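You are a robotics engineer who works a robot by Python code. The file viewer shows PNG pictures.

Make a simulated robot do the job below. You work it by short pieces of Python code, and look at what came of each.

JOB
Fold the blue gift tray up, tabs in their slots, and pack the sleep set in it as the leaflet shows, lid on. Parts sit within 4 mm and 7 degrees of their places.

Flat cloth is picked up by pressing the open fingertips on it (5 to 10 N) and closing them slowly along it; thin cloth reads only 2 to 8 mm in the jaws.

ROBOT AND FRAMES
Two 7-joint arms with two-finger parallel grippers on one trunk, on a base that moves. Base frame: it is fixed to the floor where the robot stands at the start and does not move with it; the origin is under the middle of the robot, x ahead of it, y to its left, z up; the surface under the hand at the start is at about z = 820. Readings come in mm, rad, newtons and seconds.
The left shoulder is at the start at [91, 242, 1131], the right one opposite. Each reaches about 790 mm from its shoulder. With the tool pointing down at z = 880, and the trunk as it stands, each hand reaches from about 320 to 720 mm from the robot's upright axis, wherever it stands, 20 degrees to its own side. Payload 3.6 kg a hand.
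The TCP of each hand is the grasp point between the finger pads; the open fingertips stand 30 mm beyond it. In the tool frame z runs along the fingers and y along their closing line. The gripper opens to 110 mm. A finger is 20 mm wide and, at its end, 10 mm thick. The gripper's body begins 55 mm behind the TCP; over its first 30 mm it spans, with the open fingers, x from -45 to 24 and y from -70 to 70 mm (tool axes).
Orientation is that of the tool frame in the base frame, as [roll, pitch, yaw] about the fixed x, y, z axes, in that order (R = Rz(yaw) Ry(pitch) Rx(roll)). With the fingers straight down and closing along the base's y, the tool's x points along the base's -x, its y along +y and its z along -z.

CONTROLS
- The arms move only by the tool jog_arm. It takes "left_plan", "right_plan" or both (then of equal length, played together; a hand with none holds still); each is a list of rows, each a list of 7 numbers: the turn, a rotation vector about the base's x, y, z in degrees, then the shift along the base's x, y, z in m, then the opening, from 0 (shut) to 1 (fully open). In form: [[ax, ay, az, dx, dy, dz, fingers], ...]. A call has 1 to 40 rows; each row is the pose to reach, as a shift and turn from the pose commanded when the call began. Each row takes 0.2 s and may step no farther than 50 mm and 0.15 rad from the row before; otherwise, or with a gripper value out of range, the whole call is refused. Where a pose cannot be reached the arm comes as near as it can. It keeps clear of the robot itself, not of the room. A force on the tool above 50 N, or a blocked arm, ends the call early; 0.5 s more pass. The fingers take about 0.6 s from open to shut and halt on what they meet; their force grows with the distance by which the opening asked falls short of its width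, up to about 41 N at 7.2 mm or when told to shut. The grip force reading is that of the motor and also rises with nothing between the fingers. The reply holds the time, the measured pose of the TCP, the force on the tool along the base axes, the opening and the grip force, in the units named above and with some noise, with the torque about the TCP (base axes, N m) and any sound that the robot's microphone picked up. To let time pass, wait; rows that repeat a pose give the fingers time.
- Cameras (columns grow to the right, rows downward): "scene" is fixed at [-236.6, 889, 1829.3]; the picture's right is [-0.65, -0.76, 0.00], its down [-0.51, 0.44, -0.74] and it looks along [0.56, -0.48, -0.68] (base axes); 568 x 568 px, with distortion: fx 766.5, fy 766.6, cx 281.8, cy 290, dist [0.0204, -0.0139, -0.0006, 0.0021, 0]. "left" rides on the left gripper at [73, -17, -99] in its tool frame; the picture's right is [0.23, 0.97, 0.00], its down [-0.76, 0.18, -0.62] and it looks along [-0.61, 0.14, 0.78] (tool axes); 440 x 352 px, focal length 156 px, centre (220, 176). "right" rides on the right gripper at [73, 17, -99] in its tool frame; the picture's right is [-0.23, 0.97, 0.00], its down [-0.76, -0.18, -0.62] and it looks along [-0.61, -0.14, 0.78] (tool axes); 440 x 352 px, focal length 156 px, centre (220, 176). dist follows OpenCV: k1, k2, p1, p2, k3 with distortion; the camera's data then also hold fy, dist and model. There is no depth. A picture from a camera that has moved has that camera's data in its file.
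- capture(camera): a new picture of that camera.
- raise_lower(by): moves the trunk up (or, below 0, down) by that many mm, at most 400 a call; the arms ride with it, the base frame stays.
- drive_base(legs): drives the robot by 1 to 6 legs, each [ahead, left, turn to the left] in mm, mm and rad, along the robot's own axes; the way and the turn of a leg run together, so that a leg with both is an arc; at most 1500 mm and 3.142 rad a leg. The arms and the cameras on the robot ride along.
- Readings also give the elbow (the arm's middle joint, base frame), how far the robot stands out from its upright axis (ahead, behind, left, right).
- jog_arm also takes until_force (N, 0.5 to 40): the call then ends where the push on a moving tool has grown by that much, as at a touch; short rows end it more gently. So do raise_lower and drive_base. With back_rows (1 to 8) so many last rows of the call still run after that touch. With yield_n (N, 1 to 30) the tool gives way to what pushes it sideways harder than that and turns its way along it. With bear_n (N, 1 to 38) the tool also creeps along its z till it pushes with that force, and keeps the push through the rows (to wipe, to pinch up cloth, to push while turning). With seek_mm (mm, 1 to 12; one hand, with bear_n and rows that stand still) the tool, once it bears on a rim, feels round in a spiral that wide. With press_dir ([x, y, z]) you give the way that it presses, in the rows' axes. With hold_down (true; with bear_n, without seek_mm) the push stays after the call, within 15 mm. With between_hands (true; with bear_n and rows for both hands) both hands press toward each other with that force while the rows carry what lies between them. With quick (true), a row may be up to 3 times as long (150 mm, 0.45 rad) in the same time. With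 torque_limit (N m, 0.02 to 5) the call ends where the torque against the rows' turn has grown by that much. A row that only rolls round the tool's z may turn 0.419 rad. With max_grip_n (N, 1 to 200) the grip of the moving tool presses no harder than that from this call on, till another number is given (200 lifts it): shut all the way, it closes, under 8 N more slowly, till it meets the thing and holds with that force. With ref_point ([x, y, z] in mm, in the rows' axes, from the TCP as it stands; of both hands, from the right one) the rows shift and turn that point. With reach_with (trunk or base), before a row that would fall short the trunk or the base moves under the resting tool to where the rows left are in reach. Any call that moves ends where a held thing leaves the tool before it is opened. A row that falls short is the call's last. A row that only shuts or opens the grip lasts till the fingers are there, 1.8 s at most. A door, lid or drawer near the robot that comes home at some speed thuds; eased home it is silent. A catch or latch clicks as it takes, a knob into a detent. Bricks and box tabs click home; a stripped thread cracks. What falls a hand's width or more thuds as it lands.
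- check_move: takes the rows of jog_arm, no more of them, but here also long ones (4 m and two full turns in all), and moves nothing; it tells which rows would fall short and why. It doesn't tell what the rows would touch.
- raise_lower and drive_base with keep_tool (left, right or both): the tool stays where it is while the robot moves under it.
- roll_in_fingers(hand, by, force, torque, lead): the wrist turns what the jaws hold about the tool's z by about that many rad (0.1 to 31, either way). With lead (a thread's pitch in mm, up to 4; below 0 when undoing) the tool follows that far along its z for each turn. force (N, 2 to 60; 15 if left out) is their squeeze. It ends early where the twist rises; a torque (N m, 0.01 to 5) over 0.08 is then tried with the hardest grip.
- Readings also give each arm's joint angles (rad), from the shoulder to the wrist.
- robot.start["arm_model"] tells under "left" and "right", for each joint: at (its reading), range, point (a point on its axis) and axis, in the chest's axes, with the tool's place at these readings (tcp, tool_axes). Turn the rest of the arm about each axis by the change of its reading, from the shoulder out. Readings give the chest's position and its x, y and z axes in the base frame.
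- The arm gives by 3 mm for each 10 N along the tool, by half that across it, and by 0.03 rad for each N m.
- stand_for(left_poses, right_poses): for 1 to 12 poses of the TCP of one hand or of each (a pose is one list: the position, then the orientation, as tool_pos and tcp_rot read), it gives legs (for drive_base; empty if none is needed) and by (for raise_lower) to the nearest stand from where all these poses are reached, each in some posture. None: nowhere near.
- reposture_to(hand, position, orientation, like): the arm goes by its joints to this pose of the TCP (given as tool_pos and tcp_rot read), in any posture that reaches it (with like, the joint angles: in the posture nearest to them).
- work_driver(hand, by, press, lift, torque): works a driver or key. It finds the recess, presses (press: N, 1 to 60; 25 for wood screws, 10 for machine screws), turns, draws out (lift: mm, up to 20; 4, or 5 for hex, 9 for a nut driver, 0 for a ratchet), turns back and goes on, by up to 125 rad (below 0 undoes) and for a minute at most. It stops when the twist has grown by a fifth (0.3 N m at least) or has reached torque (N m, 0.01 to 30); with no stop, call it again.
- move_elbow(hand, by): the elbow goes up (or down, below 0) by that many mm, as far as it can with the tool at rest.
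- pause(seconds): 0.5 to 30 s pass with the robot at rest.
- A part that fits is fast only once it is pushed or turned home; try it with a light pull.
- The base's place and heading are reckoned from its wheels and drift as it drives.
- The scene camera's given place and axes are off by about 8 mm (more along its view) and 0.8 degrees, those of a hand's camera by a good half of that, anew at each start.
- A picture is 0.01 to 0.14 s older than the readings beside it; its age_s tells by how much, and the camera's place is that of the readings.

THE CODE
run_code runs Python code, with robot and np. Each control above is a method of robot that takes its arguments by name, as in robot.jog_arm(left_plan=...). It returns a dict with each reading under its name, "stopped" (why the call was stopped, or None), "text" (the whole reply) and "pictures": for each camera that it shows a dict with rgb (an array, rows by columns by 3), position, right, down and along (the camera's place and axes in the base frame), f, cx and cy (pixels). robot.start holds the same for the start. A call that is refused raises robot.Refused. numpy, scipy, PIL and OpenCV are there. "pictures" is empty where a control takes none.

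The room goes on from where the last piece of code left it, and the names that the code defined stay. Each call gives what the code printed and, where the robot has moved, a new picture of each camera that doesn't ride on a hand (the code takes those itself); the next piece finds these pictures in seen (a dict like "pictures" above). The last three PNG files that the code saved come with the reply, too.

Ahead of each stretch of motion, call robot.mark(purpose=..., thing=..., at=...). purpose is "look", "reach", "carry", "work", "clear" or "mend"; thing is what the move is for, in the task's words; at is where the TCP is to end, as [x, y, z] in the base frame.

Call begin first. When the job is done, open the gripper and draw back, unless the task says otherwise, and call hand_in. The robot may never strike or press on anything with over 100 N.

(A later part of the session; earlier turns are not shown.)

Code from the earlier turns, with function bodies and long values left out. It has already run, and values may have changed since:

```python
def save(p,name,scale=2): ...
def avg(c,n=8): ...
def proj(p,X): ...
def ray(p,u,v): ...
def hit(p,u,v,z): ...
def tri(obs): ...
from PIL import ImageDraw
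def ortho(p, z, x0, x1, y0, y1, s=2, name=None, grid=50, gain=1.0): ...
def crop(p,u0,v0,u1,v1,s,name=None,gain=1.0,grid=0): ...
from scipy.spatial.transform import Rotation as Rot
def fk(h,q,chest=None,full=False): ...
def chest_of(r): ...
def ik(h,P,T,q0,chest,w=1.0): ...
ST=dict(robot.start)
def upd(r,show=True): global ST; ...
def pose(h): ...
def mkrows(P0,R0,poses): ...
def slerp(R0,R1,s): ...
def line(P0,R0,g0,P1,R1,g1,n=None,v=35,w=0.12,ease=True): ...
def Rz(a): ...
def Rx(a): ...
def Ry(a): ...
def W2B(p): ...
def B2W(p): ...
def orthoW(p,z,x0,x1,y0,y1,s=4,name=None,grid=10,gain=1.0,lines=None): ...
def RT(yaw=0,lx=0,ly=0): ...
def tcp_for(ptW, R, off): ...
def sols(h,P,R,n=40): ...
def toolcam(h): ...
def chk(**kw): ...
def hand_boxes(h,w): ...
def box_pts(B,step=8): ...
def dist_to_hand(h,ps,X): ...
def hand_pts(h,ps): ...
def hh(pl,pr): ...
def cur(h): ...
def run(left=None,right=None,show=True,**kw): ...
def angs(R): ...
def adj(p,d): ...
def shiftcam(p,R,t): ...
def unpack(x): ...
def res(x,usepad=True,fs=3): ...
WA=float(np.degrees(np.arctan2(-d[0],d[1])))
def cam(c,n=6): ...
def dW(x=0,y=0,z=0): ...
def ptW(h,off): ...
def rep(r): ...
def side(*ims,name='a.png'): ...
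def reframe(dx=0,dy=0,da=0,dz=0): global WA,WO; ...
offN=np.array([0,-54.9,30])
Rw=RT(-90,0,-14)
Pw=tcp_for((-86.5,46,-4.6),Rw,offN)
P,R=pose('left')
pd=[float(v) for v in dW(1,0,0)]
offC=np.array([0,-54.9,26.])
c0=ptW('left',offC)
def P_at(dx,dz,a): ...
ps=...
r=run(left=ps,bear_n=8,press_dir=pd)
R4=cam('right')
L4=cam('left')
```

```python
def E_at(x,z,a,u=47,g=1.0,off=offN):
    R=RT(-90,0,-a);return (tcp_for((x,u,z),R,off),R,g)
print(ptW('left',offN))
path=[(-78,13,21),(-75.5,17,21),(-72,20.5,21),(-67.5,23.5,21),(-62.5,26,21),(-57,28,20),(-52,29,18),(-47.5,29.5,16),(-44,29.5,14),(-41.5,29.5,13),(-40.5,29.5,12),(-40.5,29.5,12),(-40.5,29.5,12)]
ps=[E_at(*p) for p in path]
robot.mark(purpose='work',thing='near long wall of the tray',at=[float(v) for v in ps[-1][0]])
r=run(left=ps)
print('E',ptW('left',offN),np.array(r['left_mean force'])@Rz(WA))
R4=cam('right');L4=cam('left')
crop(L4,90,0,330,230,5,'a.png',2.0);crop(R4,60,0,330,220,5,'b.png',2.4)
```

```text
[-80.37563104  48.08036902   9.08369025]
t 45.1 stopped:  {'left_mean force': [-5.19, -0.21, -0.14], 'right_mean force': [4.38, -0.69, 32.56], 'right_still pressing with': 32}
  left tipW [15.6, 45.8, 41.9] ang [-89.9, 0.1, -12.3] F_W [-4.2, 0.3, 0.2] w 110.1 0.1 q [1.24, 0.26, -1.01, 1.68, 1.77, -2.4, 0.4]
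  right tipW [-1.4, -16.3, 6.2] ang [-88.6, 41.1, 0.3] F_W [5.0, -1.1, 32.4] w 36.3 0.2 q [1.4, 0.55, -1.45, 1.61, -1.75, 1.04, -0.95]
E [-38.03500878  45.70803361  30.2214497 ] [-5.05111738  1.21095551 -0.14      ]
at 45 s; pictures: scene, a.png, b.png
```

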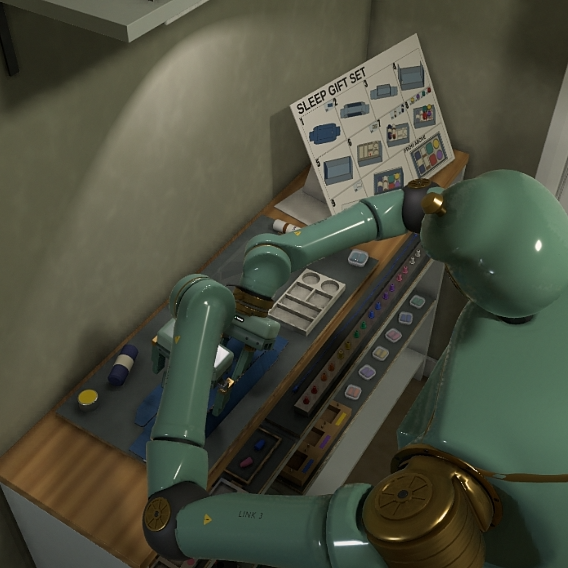

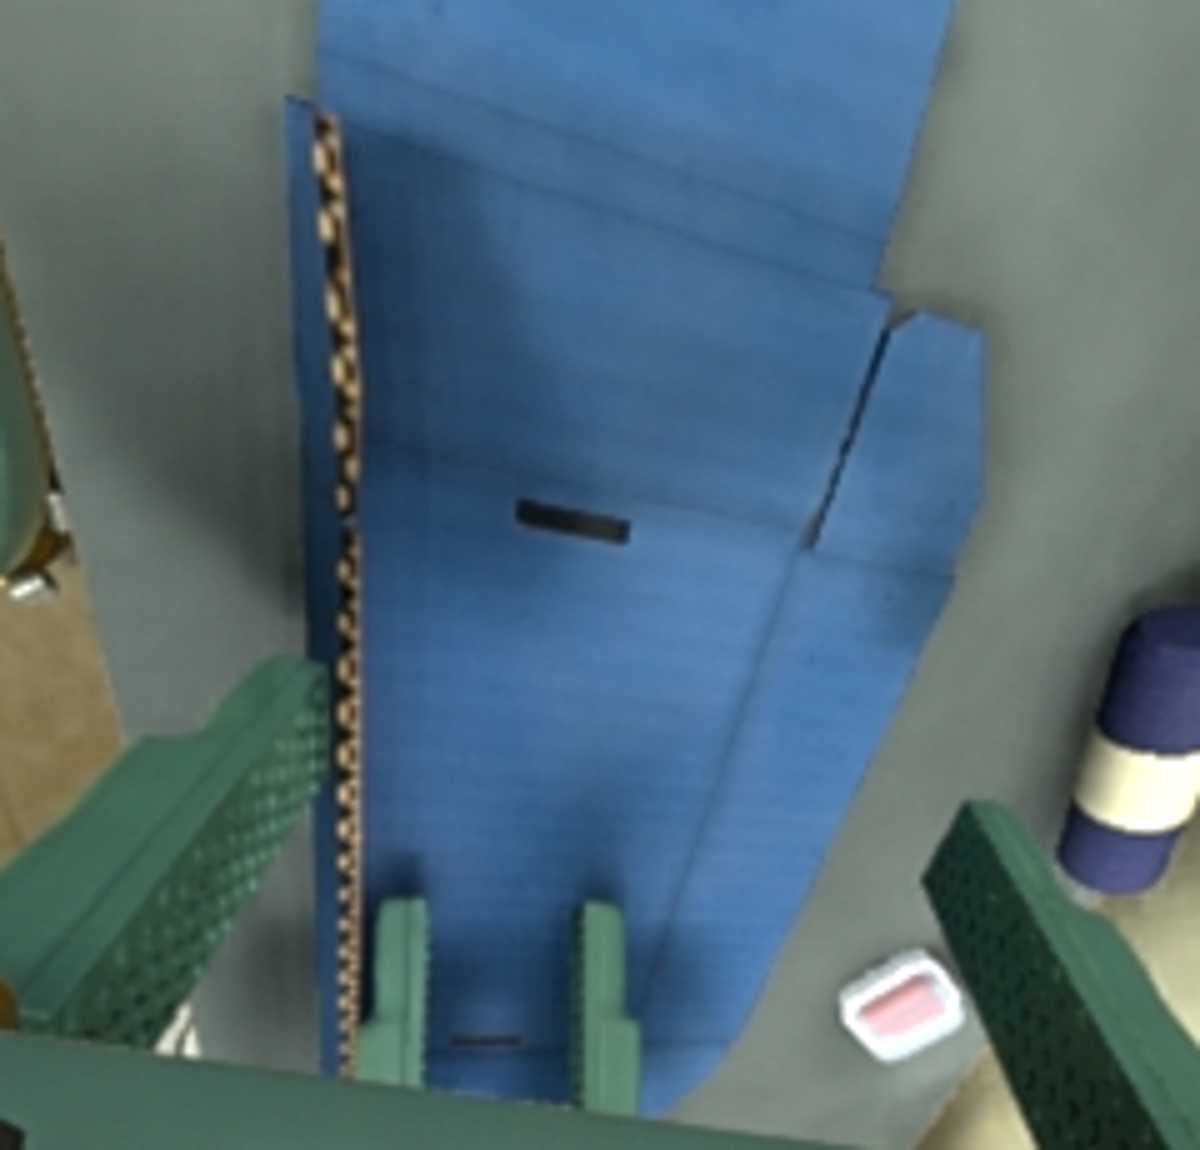

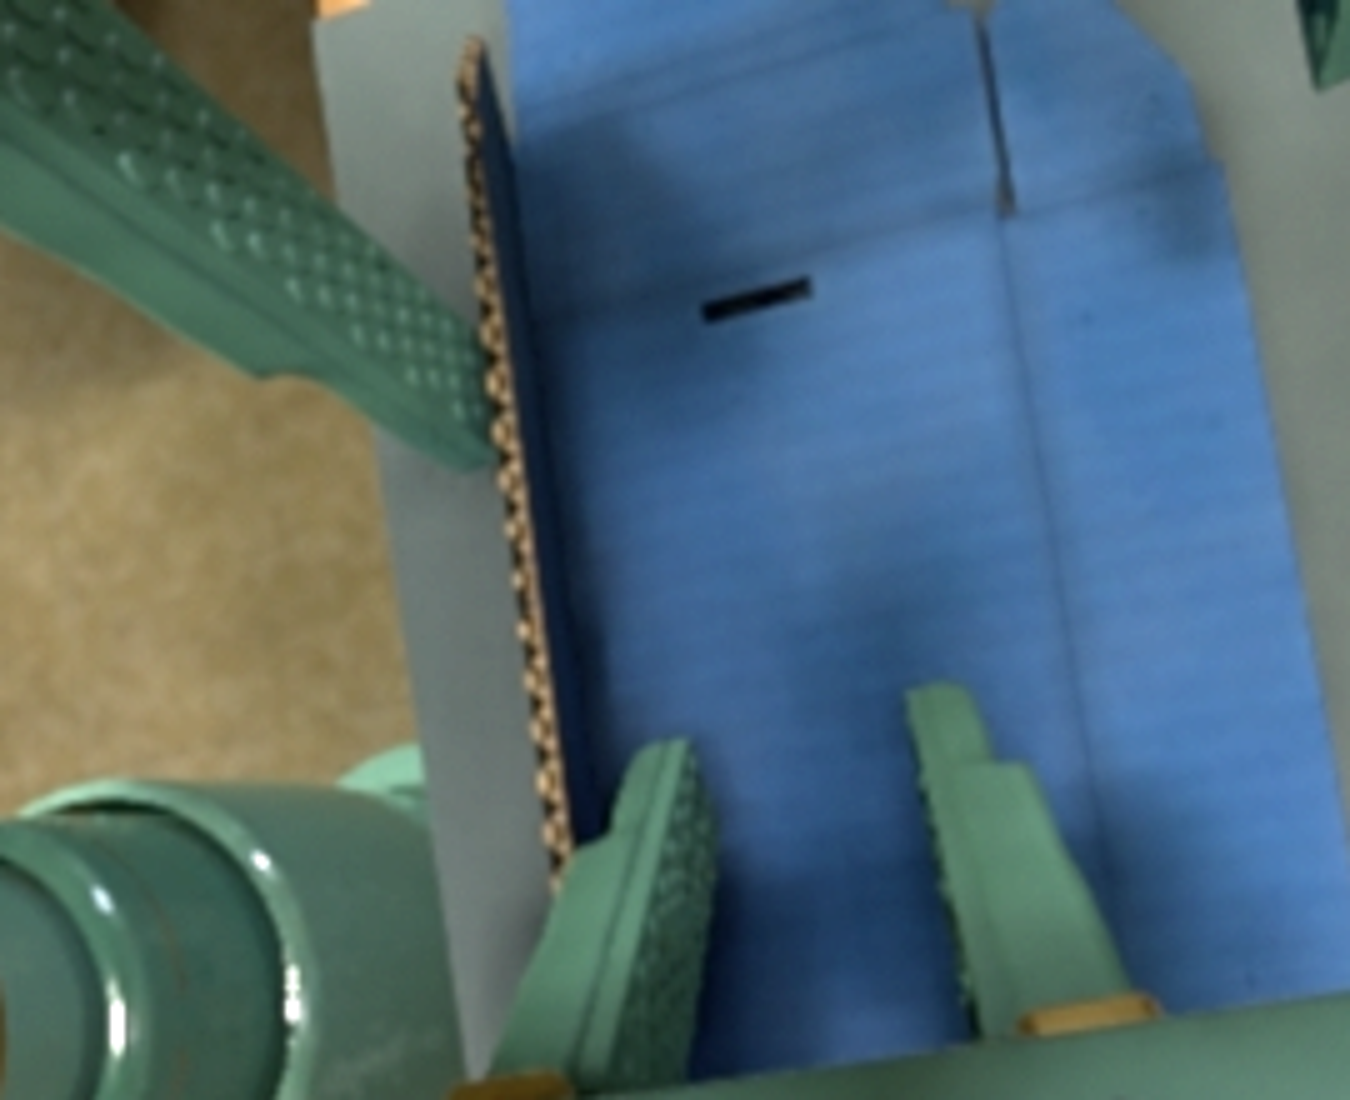

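```python
def frame_pts(WOo,WAo,pts): return B2W(np.asarray(pts,float)@Rz(WAo).T+WOo)
WO0,WA0=np.array([458.97,448.01,832.28]),17.349
print(frame_pts(WO0,WA0,[[-90,168,0],[0,168,0],[85,168,0]]).round(1))
def spline(keys,n,ease=True):
    # keys: list of (P,R,g); smooth path through them, n rows
    from scipy.interpolate import PchipInterpolator
    R0=keys[0][1]
    Ps=np.array([k[0] for k in keys]);rv=np.array([Rot.from_matrix(k[1]@R0.T).as_rotvec() for k in keys]);g=np.array([k[2] for k in keys])
    d=np.sqrt(np.linalg.norm(np.diff(Ps,axis=0),axis=1)+np.linalg.norm(np.diff(rv,axis=0),axis=1)*200+np.abs(np.diff(g))*20+1e-3)**1.6
    t=np.r_[0,np.cumsum(d)];t/=t[-1]
    f=PchipInterpolator(t,np.c_[Ps,rv,g]);out=[]
    for i in range(1,n+1):
        s=i/n
        if ease:s=0.55*s+0.45*s*s*(3-2*s)
        v=f(s);out.append((v[:3],Rot.from_rotvec(v[3:6]).as_matrix()@R0,float(np.clip(v[6],0,1))))
    return out
def auto(h,keys,v=36,w=0.125,nmin=2):
    keys=[cur(h)]+list(keys)
    for n in range(nmin,41):
        ps=spline(keys,n);al=[keys[0]]+ps
        if all(np.linalg.norm(a[0]-b[0])<=v and Rot.from_matrix(a[1]@b[1].T).magnitude()<=w for a,b in zip(al[:-1],al[1:])):return ps
    raise Exception('too long')
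offF=np.array([0,54.9,30])
k1=E_at(-44,40,10,u=48);k2=E_at(-45,52,3,u=75);k3=E_at(89,16,-14,u=185,off=offF)
ps=auto('left',[k1,k2,k3],v=28)
print(len(ps),[B2W(p[0]+p[1]@offN).round(0).tolist() for p in ps])
chk(left=ps)
robot.mark(purpose='reach',thing='far long wall of the tray',at=[float(v) for v in ps[-1][0]])
r=run(left=ps)
R4=cam('right');L4=cam('left')
save(L4,'a.png',3);crop(R4,60,0,330,220,5,'b.png',2.4)
```

```text
[[-83.8 164.5   0. ]
 [  6.2 167.    0. ]
 [ 91.1 169.3   0. ]]
8 [[-43.0, 48.0, 39.0], [-46.0, 56.0, 46.0], [-45.0, 75.0, 52.0], [-41.0, 96.0, 55.0], [-36.0, 119.0, 55.0], [-30.0, 144.0, 52.0], [-23.0, 167.0, 47.0], [-18.0, 185.0, 43.0]]
every row is in reach
t 47.2 stopped:  {'right_still pressing with': 32}
  left tipW [39.3, 185.8, 29.2] ang [-89.6, -0.3, 14.0] F_W [-0.7, 0.1, -0.2] w 110.1 0.0 q [1.4, 0.41, -1.06, 1.14, 2.26, -2.52, 0.05]
  right tipW [-1.5, -16.3, 6.2] ang [-88.5, 41.1, 0.5] F_W [3.8, -1.2, 32.5] w 36.3 0.0 q [1.4, 0.55, -1.45, 1.61, -1.75, 1.04, -0.95]
at 47 s; pictures: scene, a.png, b.png
```

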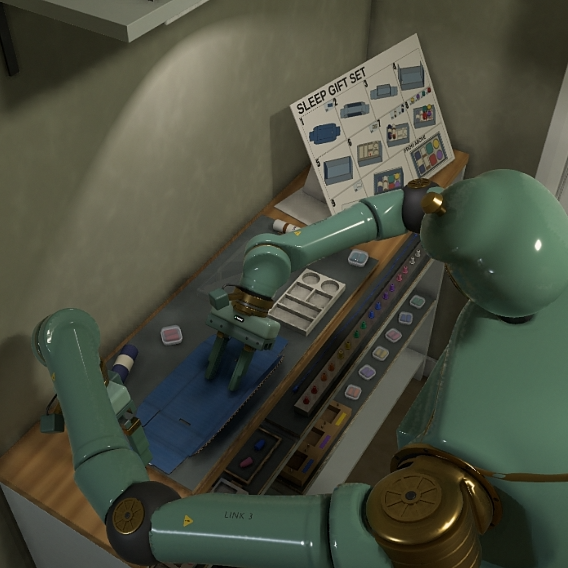

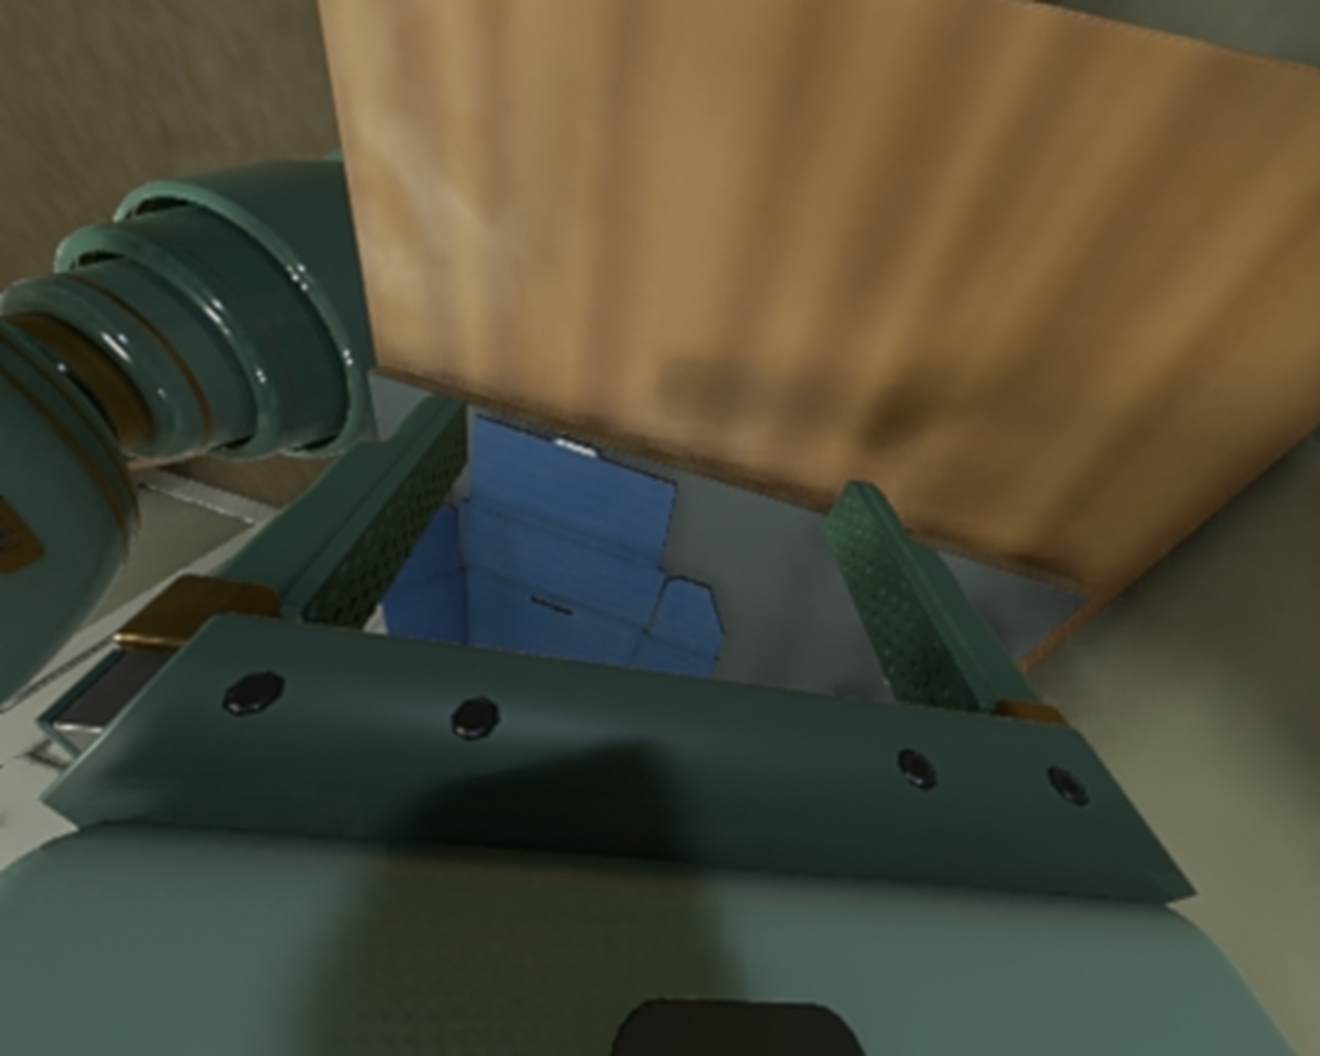

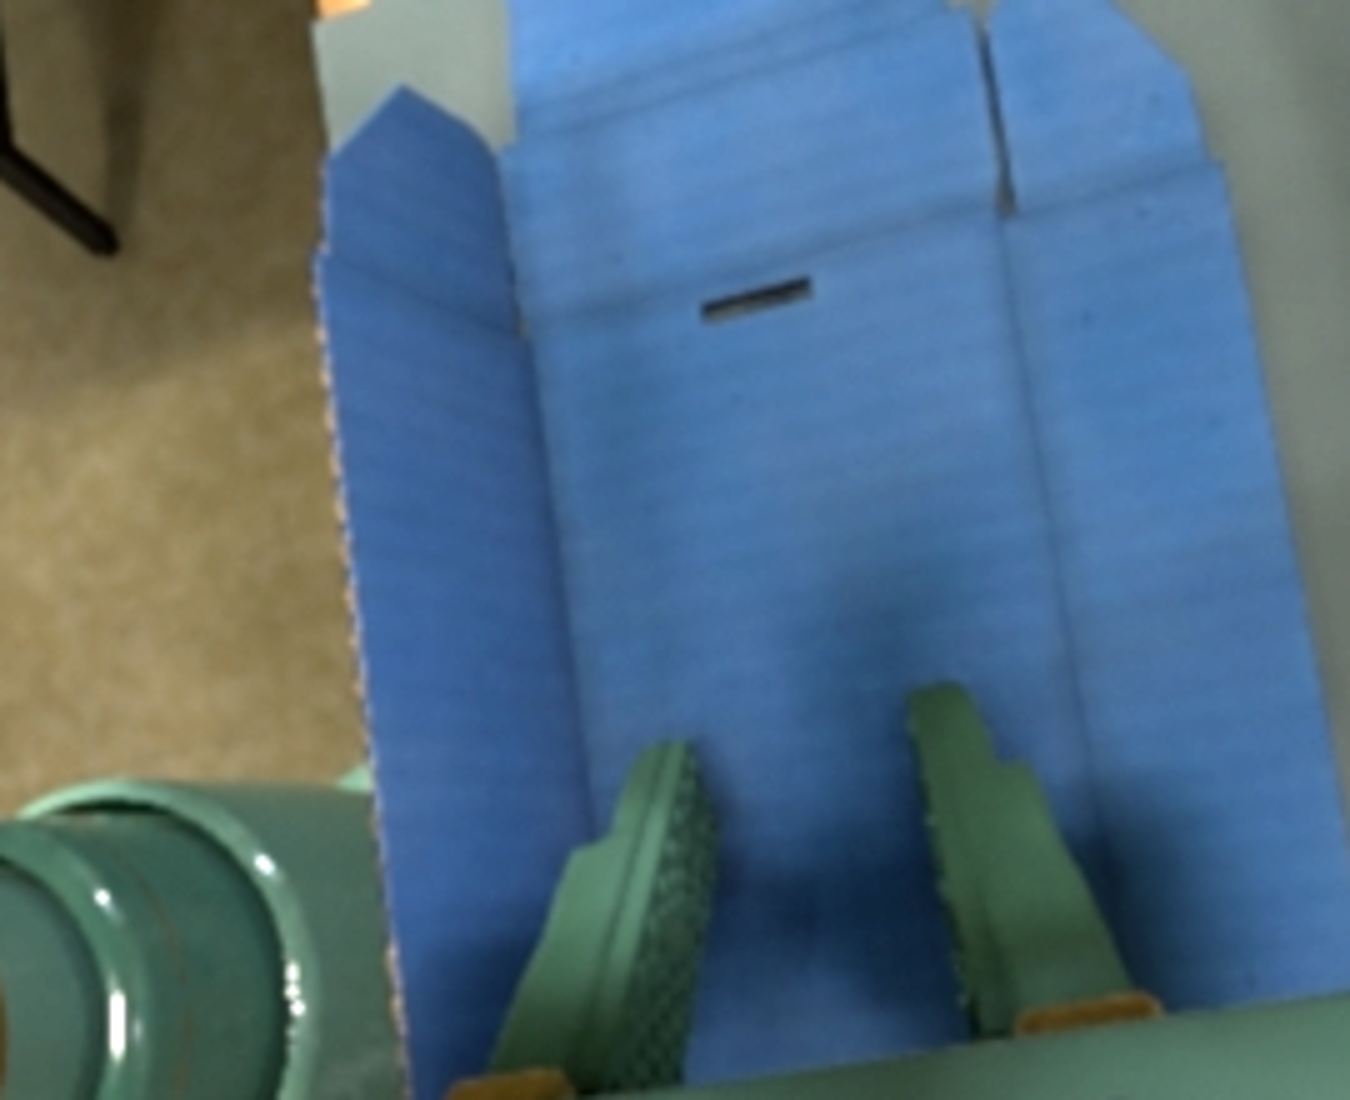

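```python
HX,HU,EU=46.0,83.0,80.7
def panels(a):
    # a: dict of angles: n,f (long walls), eLn,eLf,eRn,eRf (ears), L=(a1,a2,a3), R=(...); returns polygons of the inner (top) faces in W
    out={'base':np.array([[-HX,-HU,0],[HX,-HU,0],[HX,HU,0],[-HX,HU,0]],float)}
    for s,k in((-1,'n'),(1,'f')):
        t=np.radians(a.get(k,0));es=np.array([s*np.cos(t),0,np.sin(t)]);en=np.array([-s*np.sin(t),0,np.cos(t)]);o=np.array([s*HX,0,0]);eu=np.array([0,1.,0])
        out[k]=np.array([o-EU*eu,o+EU*eu,o+EU*eu+39.2*es,o-EU*eu+39.2*es])
        for su,e in((1,'L'),(-1,'R')):
            p=np.radians(a.get('e'+e+k,0));et=su*eu*np.cos(p)+en*np.sin(p)
            out['e'+e+k]=np.array([o+su*EU*eu+ss*es+tt*et for ss,tt in[(2.8,0),(2.8,37.5),(6.5,41.5),(21,41.5),(36.3,17),(37,0)]])
    for su,e in((1,'L'),(-1,'R')):
        A=np.radians(np.cumsum(a.get(e,(0,0,0))));o=np.array([0,su*HU,0.]);ex=np.array([1.,0,0])
        for i,(l,w0,w1) in enumerate([(40,47.5,47.5),(7,43.2,43),(36,43,40.5)]):
            d=np.array([0,su*np.cos(A[i]),np.sin(A[i])]);out[e+str(i)]=np.array([o-w0*ex,o+w0*ex,o+l*d+w1*ex,o+l*d-w1*ex]);o=o+l*d
        out[e+'tab']=np.array([o-9*ex,o+9*ex,o+3*d+8*ex,o+3*d-8*ex])
        out[e+'slot']=np.array([[x,su*u,0] for x,u in[(-10.5,74.7),(10.5,74.7),(10.5,79),(-10.5,79)]])
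    return out
def overlay(p,a,box=None,s=3,name=None,gain=1.8,extra=None,grid=0):
    H,W=p['rgb'].shape[:2];box=box or(0,0,W,H)
    I=crop(p,*box,s,None,gain,grid);D=ImageDraw.Draw(I,'RGBA')
    polys=list(panels(a).values()) if a is not None else []
    for poly in polys+(extra or []):
        poly=np.asarray(poly,float);uv=proj(p,W2B(poly))
        if (uv==-1000).any():continue
        q=[((u-box[0]+.5)*s,(v-box[1]+.5)*s) for u,v in uv];D.line(q+q[:1],fill=(255,60,60,170))
    if name:I.save(name)
    return I
for t in(45,50,55,60):
    pn=panels(dict(n=t));print(t,proj(R4,W2B(np.array([pn['n'][2],pn['eLn'][3]]))).round(1).tolist())
print((60+324/5-.5,257/5-.5),(60+403/5-.5,87/5-.5))
overlay(R4,dict(n=52),(60,0,330,220),5,'a.png',2.2)
S4=cam('scene');overlay(S4,dict(n=52),(110,290,310,490),6,'b.png',1.8)
```

```text
45 [[119.1, 53.4], [136.9, 19.3]]
50 [[119.6, 50.3], [137.3, 17.5]]
55 [[120.6, 47.3], [137.9, 15.8]]
60 [[122.0, 44.4], [138.8, 14.2]]
(124.3, 50.9) (140.1, 16.9)
at 47 s; pictures: a.png, b.png
```

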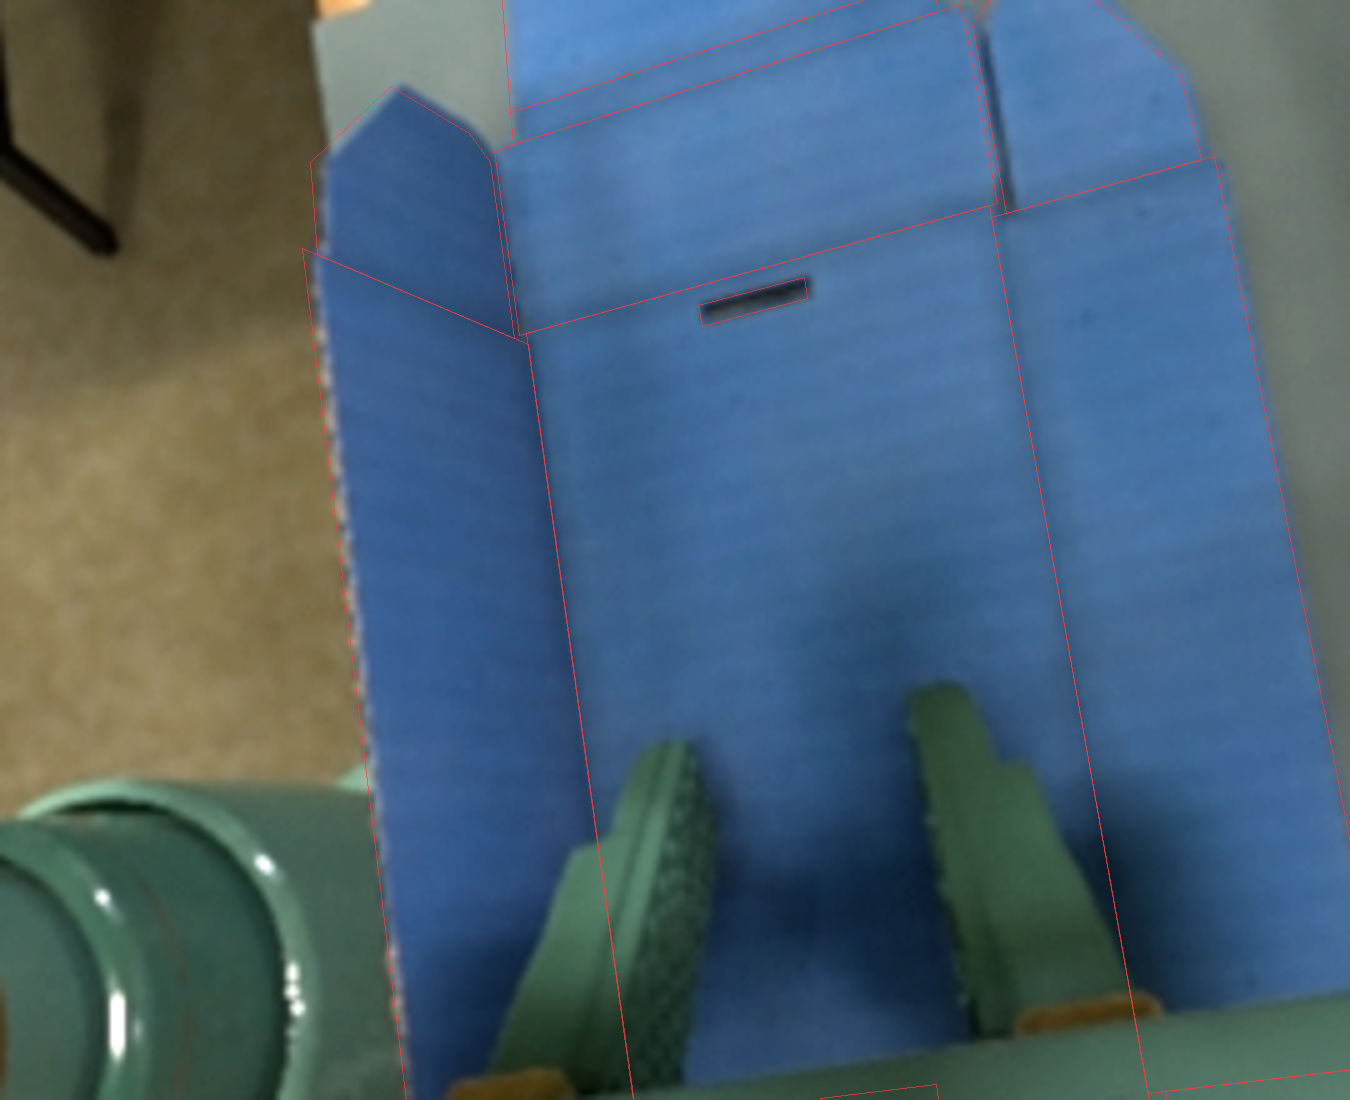

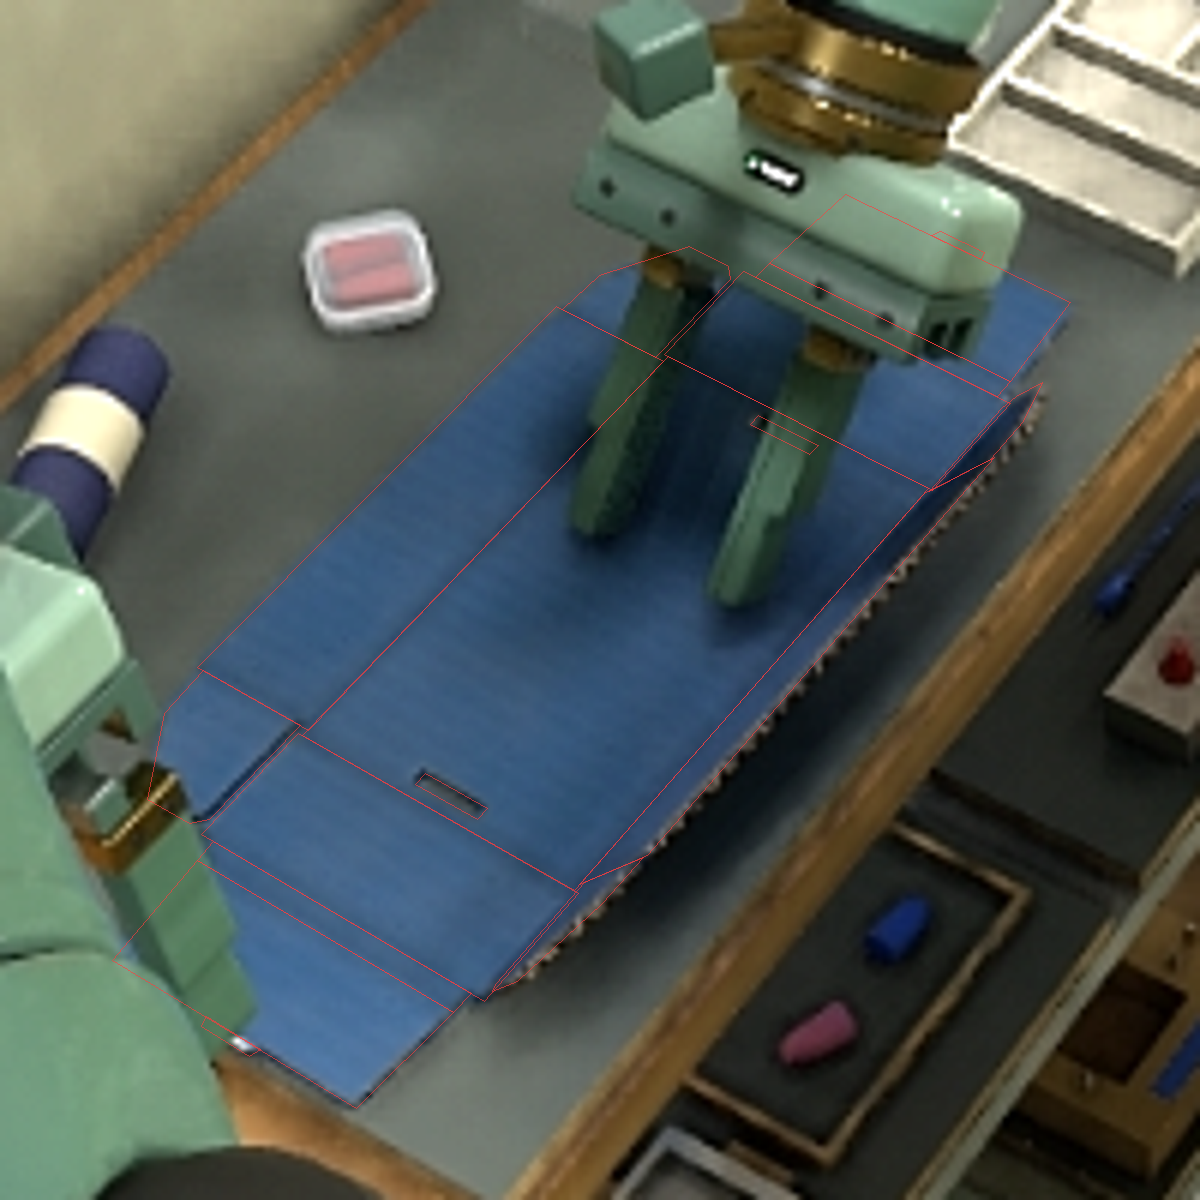

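```python
P,R=pose('right')
ys=[0,0,1,4,10,19,31,45,60,75,89,101,111,118,122,124,124]
gs=[.33,.26,.19]+[.19]*14
ps=[(P+dW(1.2*y/124,y,0),R,g) for y,g in zip(ys,gs)]
print(hh(cur('left'),ps[-1]));chk(right=ps)
robot.mark(purpose='work',thing='blue gift tray',at=[float(v) for v in ps[-1][0]])
r=run(right=ps,bear_n=10,press_dir=[0,0,-1],hold_down=True)
R4=cam('right');L4=cam('left')
orthoW(L4,0,-110,110,60,310,4.5,'a.png',gain=1.8)
orthoW(R4,0,-110,110,40,290,4.5,'b.png',gain=2.2)
```

```text
33.5
every row is in reach
t 50.9 stopped:  {'right_still pressing with': 10}
  left tipW [39.7, 185.5, 28.7] ang [-89.6, -0.2, 13.9] F_W [-0.0, 0.7, -0.4] w 110.1 0.1 q [1.4, 0.41, -1.06, 1.15, 2.26, -2.51, 0.05]
  right tipW [-2.8, 106.6, 6.9] ang [-88.0, 40.0, 0.7] F_W [-1.5, -4.9, 11.1] w 20.9 0.1 q [1.44, 0.19, -1.49, 1.37, -1.85, 1.03, -0.8]
at 51 s; pictures: scene, a.png, b.png
```

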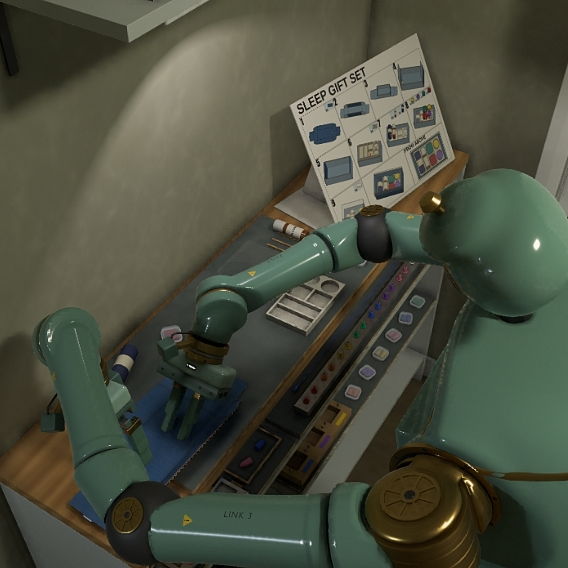

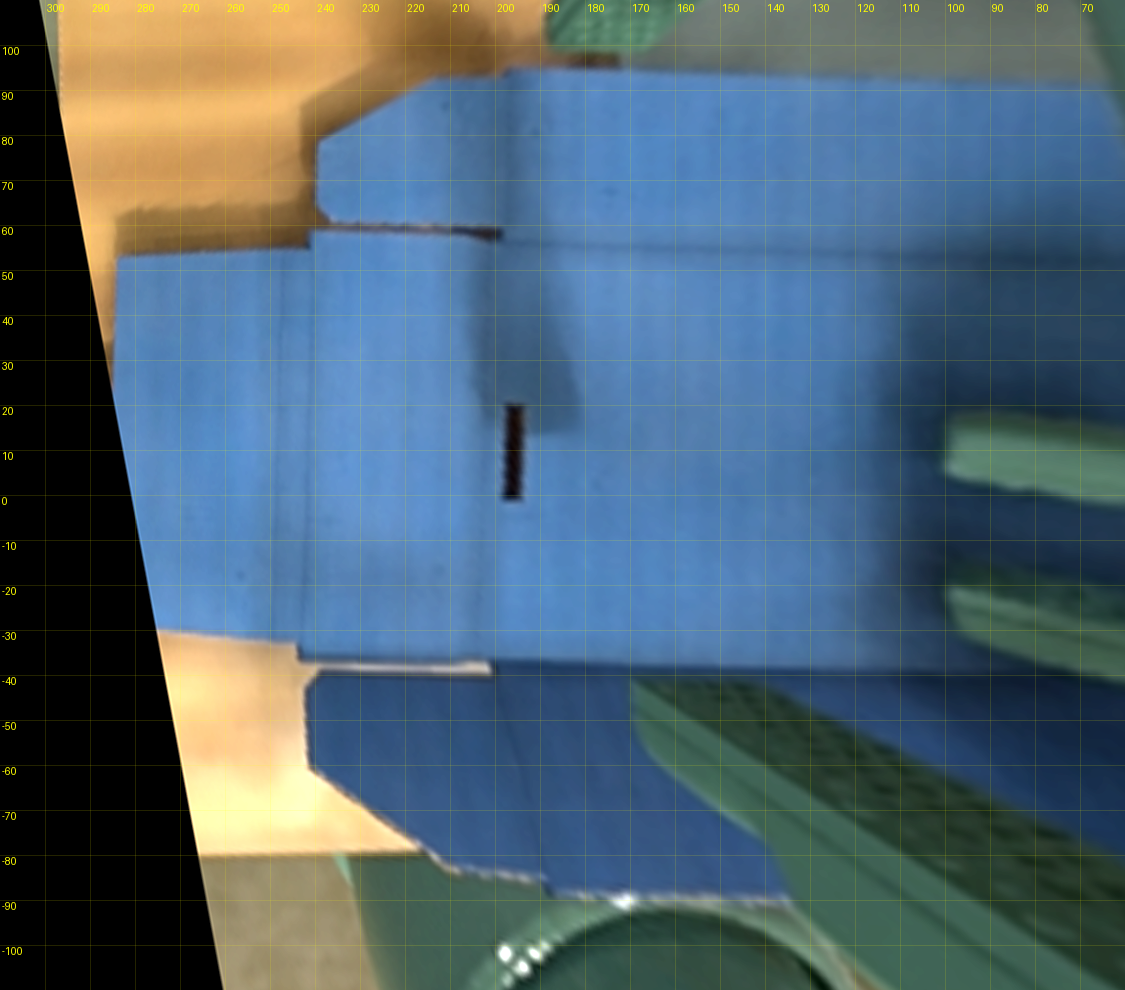

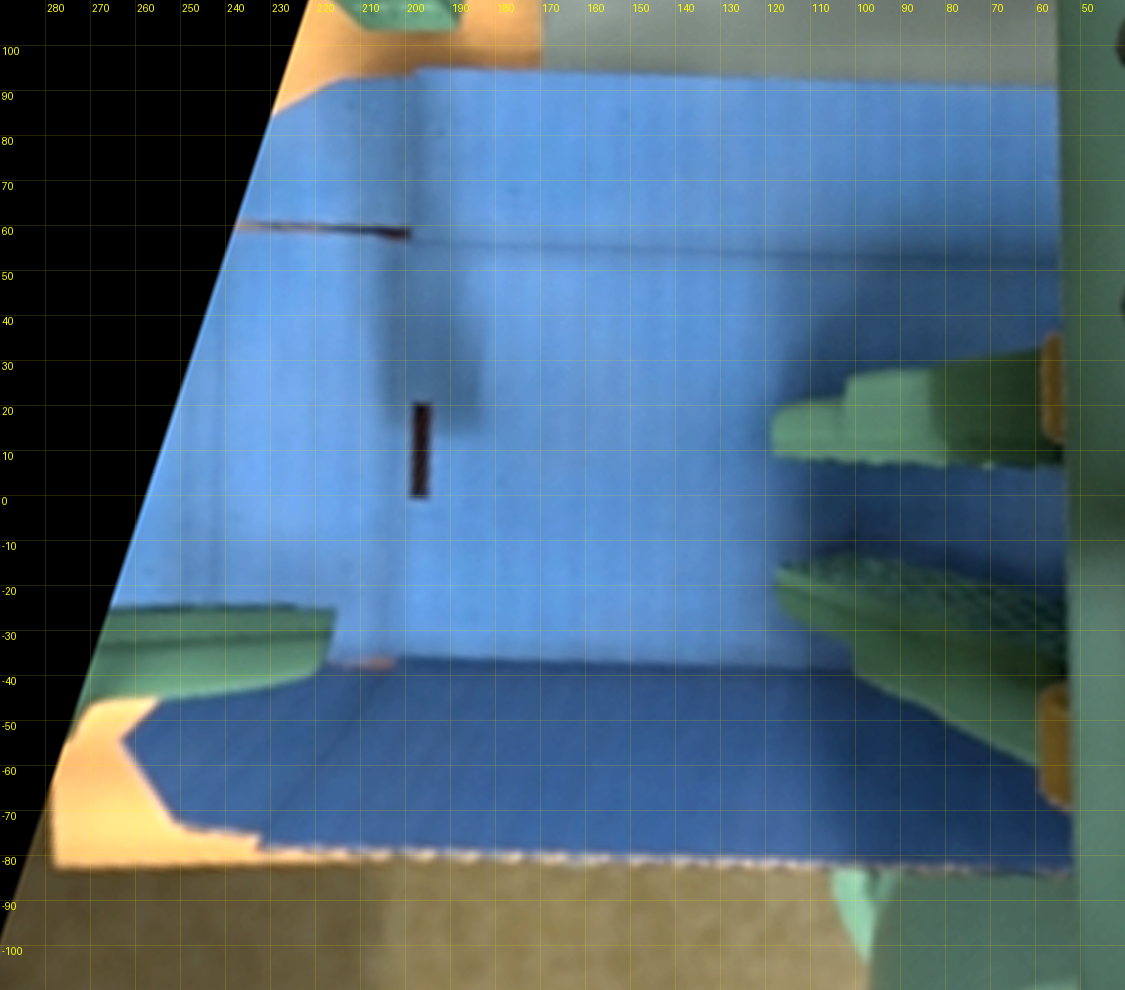

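```python
reframe(7.8,119.5,-1.55)
robot.mark(purpose='work',thing='blue gift tray',at=[float(v) for v in pose('right')[0]])
r=run(right=[cur('right')]*4,bear_n=32,press_dir=[0,0,-1],hold_down=True,show=False)
print(ptW('left',offF))
ps=[E_at(88.5,9,-11,u=66,off=offF),E_at(88.5,2,-8,u=66,off=offF),E_at(88,-2.5,-7,u=66,off=offF)]
robot.mark(purpose='reach',thing='far long wall of the tray',at=[float(v) for v in ps[-1][0]])
r=run(left=ps,show=False);print(ptW('left',offF))
r=run(left=[cur('left')]*4,bear_n=2.5)
print('pad edge',ptW('left',offF),np.array(ST['left_ft_torque'])@Rz(WA))
R4=cam('right');L4=cam('left')
overlay(L4,dict(n=52),(120,40,360,230),5,'a.png',1.6);overlay(R4,dict(n=52),(90,0,360,220),5,'b.png',2)
```

```text
[81.87417713 67.5744818  16.6607382 ]
[87.23459682 65.70238737 -2.2074618 ]
t 54.1 stopped:  {'left_mean force': [0.11, 0.13, 0.19], 'right_mean force': [1.88, -5.14, 31.48], 'right_still pressing with': 32}
  left tipW [31.3, 66.0, 0.5] ang [-90.3, 0.0, 6.7] F_W [-0.3, 0.7, 0.4] w 110.1 0.0 q [1.27, 0.44, -0.96, 1.29, 1.99, -2.39, -0.06]
  right tipW [-10.3, -12.9, 6.7] ang [-85.8, 40.9, 2.2] F_W [0.6, -6.0, 31.5] w 20.9 0.1 q [1.42, 0.19, -1.48, 1.36, -1.84, 1.02, -0.81]
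pad edge [85.85254076 65.72676183 -5.90953661] [-0.02676868 -0.02415446  0.01      ]
at 54 s; pictures: scene, a.png, b.png
```

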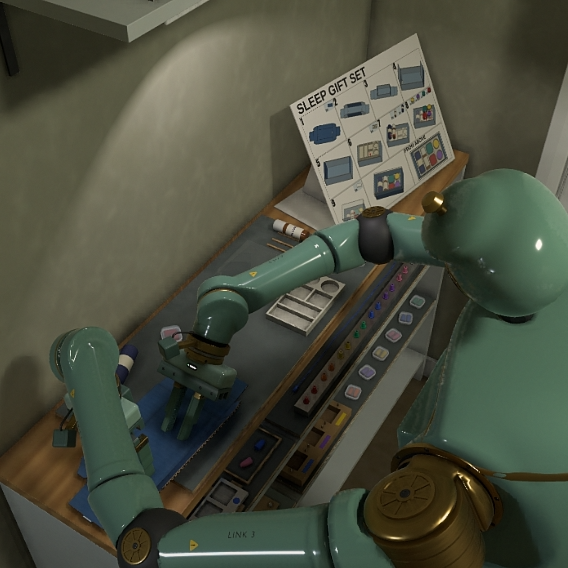

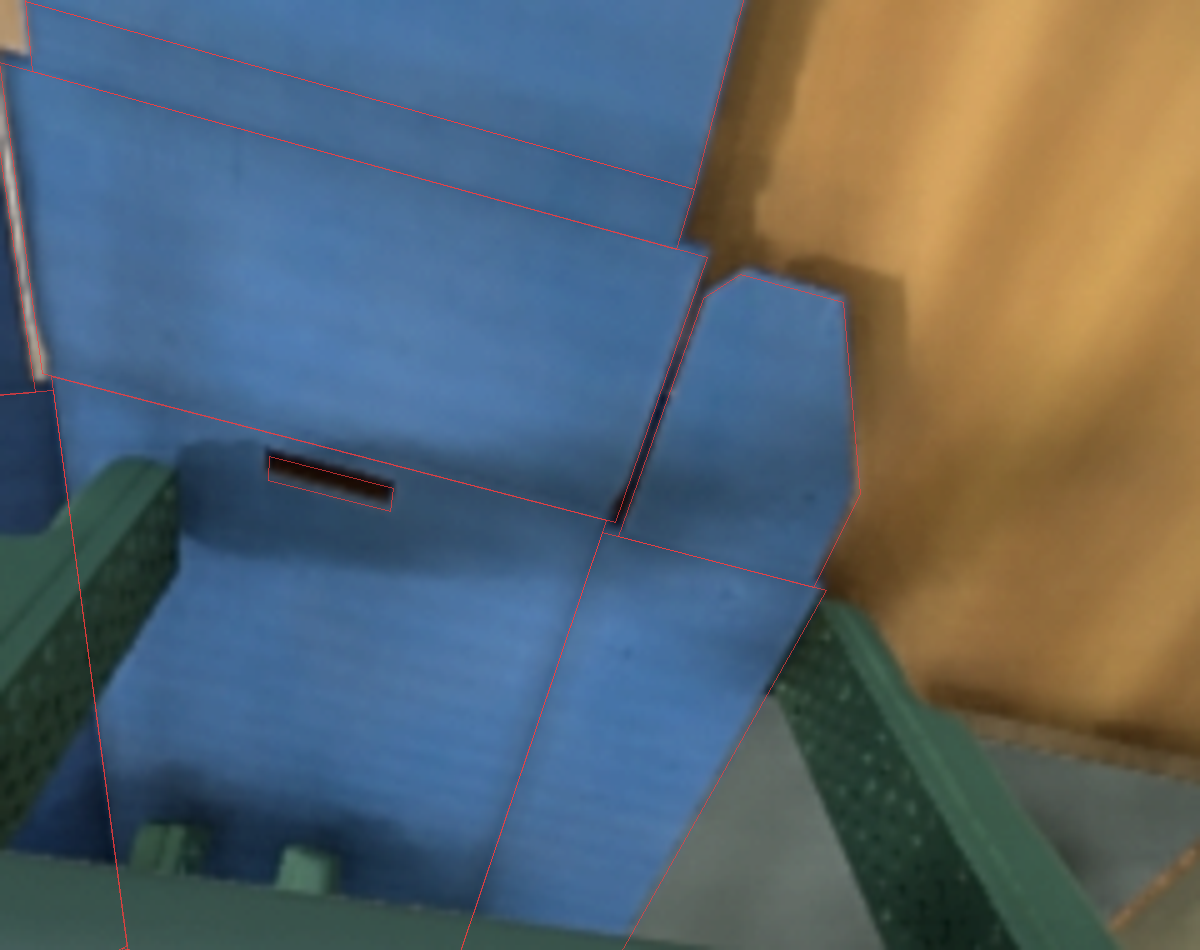

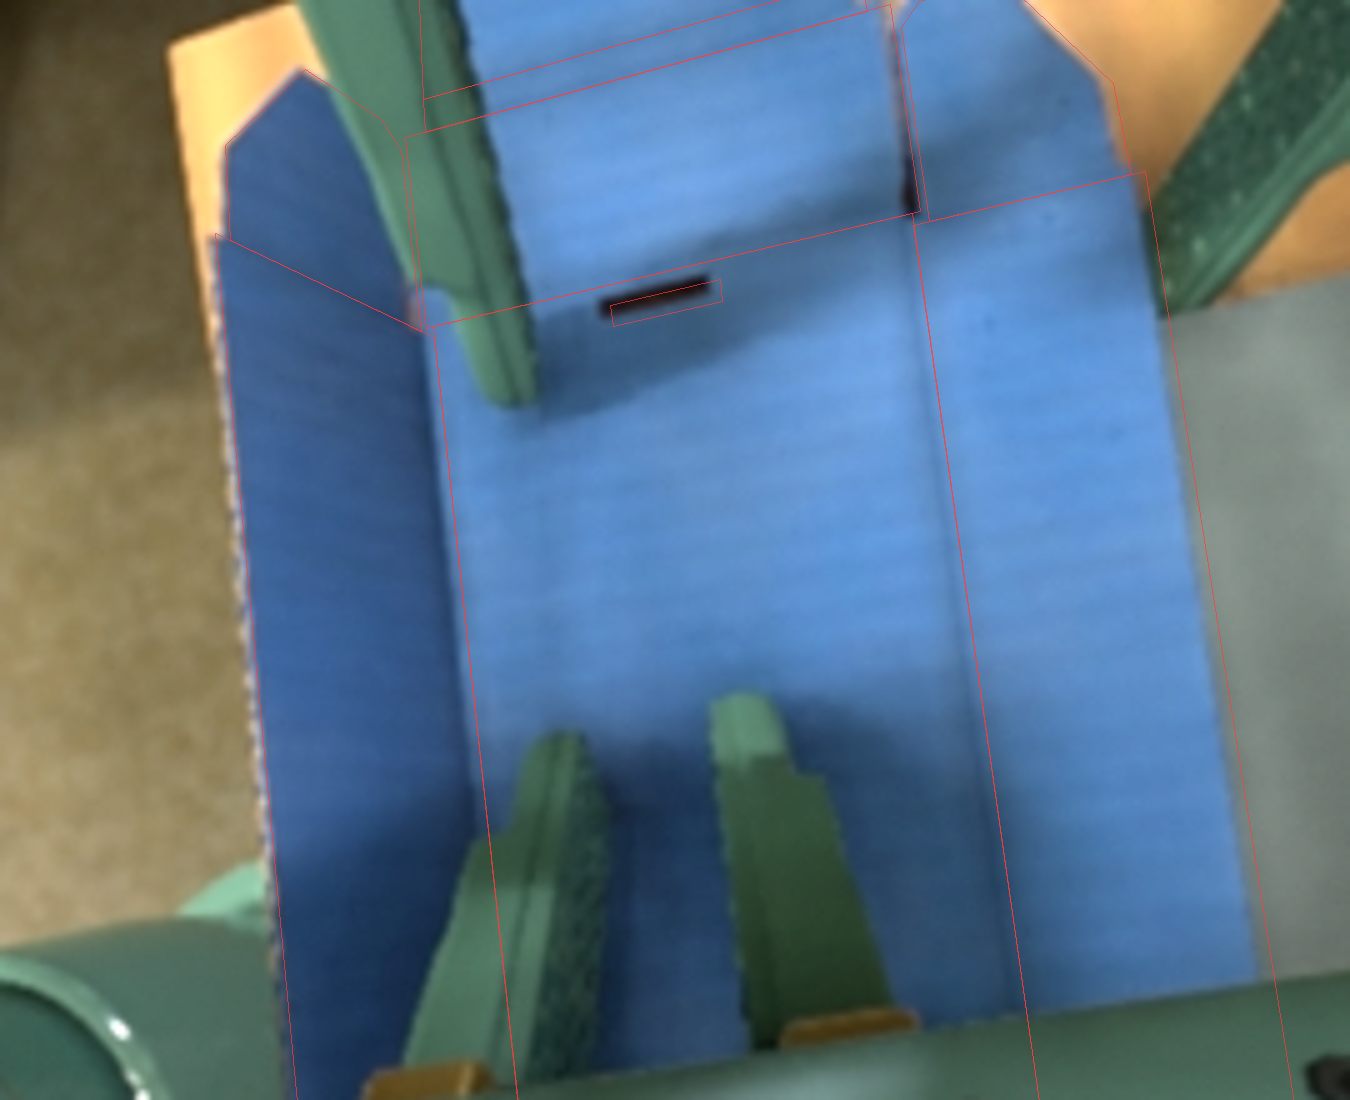

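```python
offC=np.array([0,54.9,26.]);c0=ptW('left',offC)
def P_at(dx,dz,a):
    R=RT(-90,0,a);return (tcp_for(c0+[-dx,0,dz],R,offC),R,1.0)
ps=[P_at(1.5,0,7),P_at(2.8,.3,8),P_at(3.2,3,11),P_at(3.8,7,15),P_at(4.7,11,18),P_at(6,15,21)]
robot.mark(purpose='work',thing='far long wall of the tray',at=[float(v) for v in ps[-1][0]])
r=run(left=ps,bear_n=8,press_dir=[float(v) for v in dW(-1,0,0)])
e=ptW('left',offF);print(e)
FW=np.array(ST['left_ft_force'])@Rz(WA)
if FW[0]>3.5 and e[0]>76:
    path=[(78,13,21),(75.5,17,21),(72,20.5,21),(67,23.5,21),(61,26,21),(54,28,20),(47,29,18),(40,28.5,16),(34,26,15),(29.5,23,15),(26.5,20.5,15),(25.5,19.5,15),(25.5,19.5,15),(25.5,19.5,15)]
    ps=[E_at(x,z,-a,u=66,off=offF) for x,z,a in path]
    robot.mark(purpose='work',thing='far long wall of the tray',at=[float(v) for v in ps[-1][0]])
    r=run(left=ps)
    print('E',ptW('left',offF),np.array(r['left_mean force'])@Rz(WA))
R4=cam('right');L4=cam('left')
overlay(L4,dict(n=52,f=136),(120,0,360,230),5,'a.png',1.6);overlay(R4,dict(n=52,f=136),(90,0,360,220),5,'b.png',2)
```

```text
t 55.7 stopped:  {'right_still pressing with': 32}
  left tipW [24.4, 68.2, 28.5] ang [-89.4, 0.3, 20.8] F_W [8.9, 5.8, -2.9] w 110.1 0.4 q [1.47, 0.35, -1.16, 0.98, 2.4, -2.6, 0.04]
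  right tipW [-10.0, -12.9, 7.2] ang [-85.2, 40.9, 2.8] F_W [-5.2, -5.4, 32.9] w 21.0 0.4 q [1.42, 0.19, -1.48, 1.37, -1.84, 1.02, -0.82]
[75.73831974 68.74542501  9.00335757]
at 56 s; pictures: scene, a.png, b.png
```

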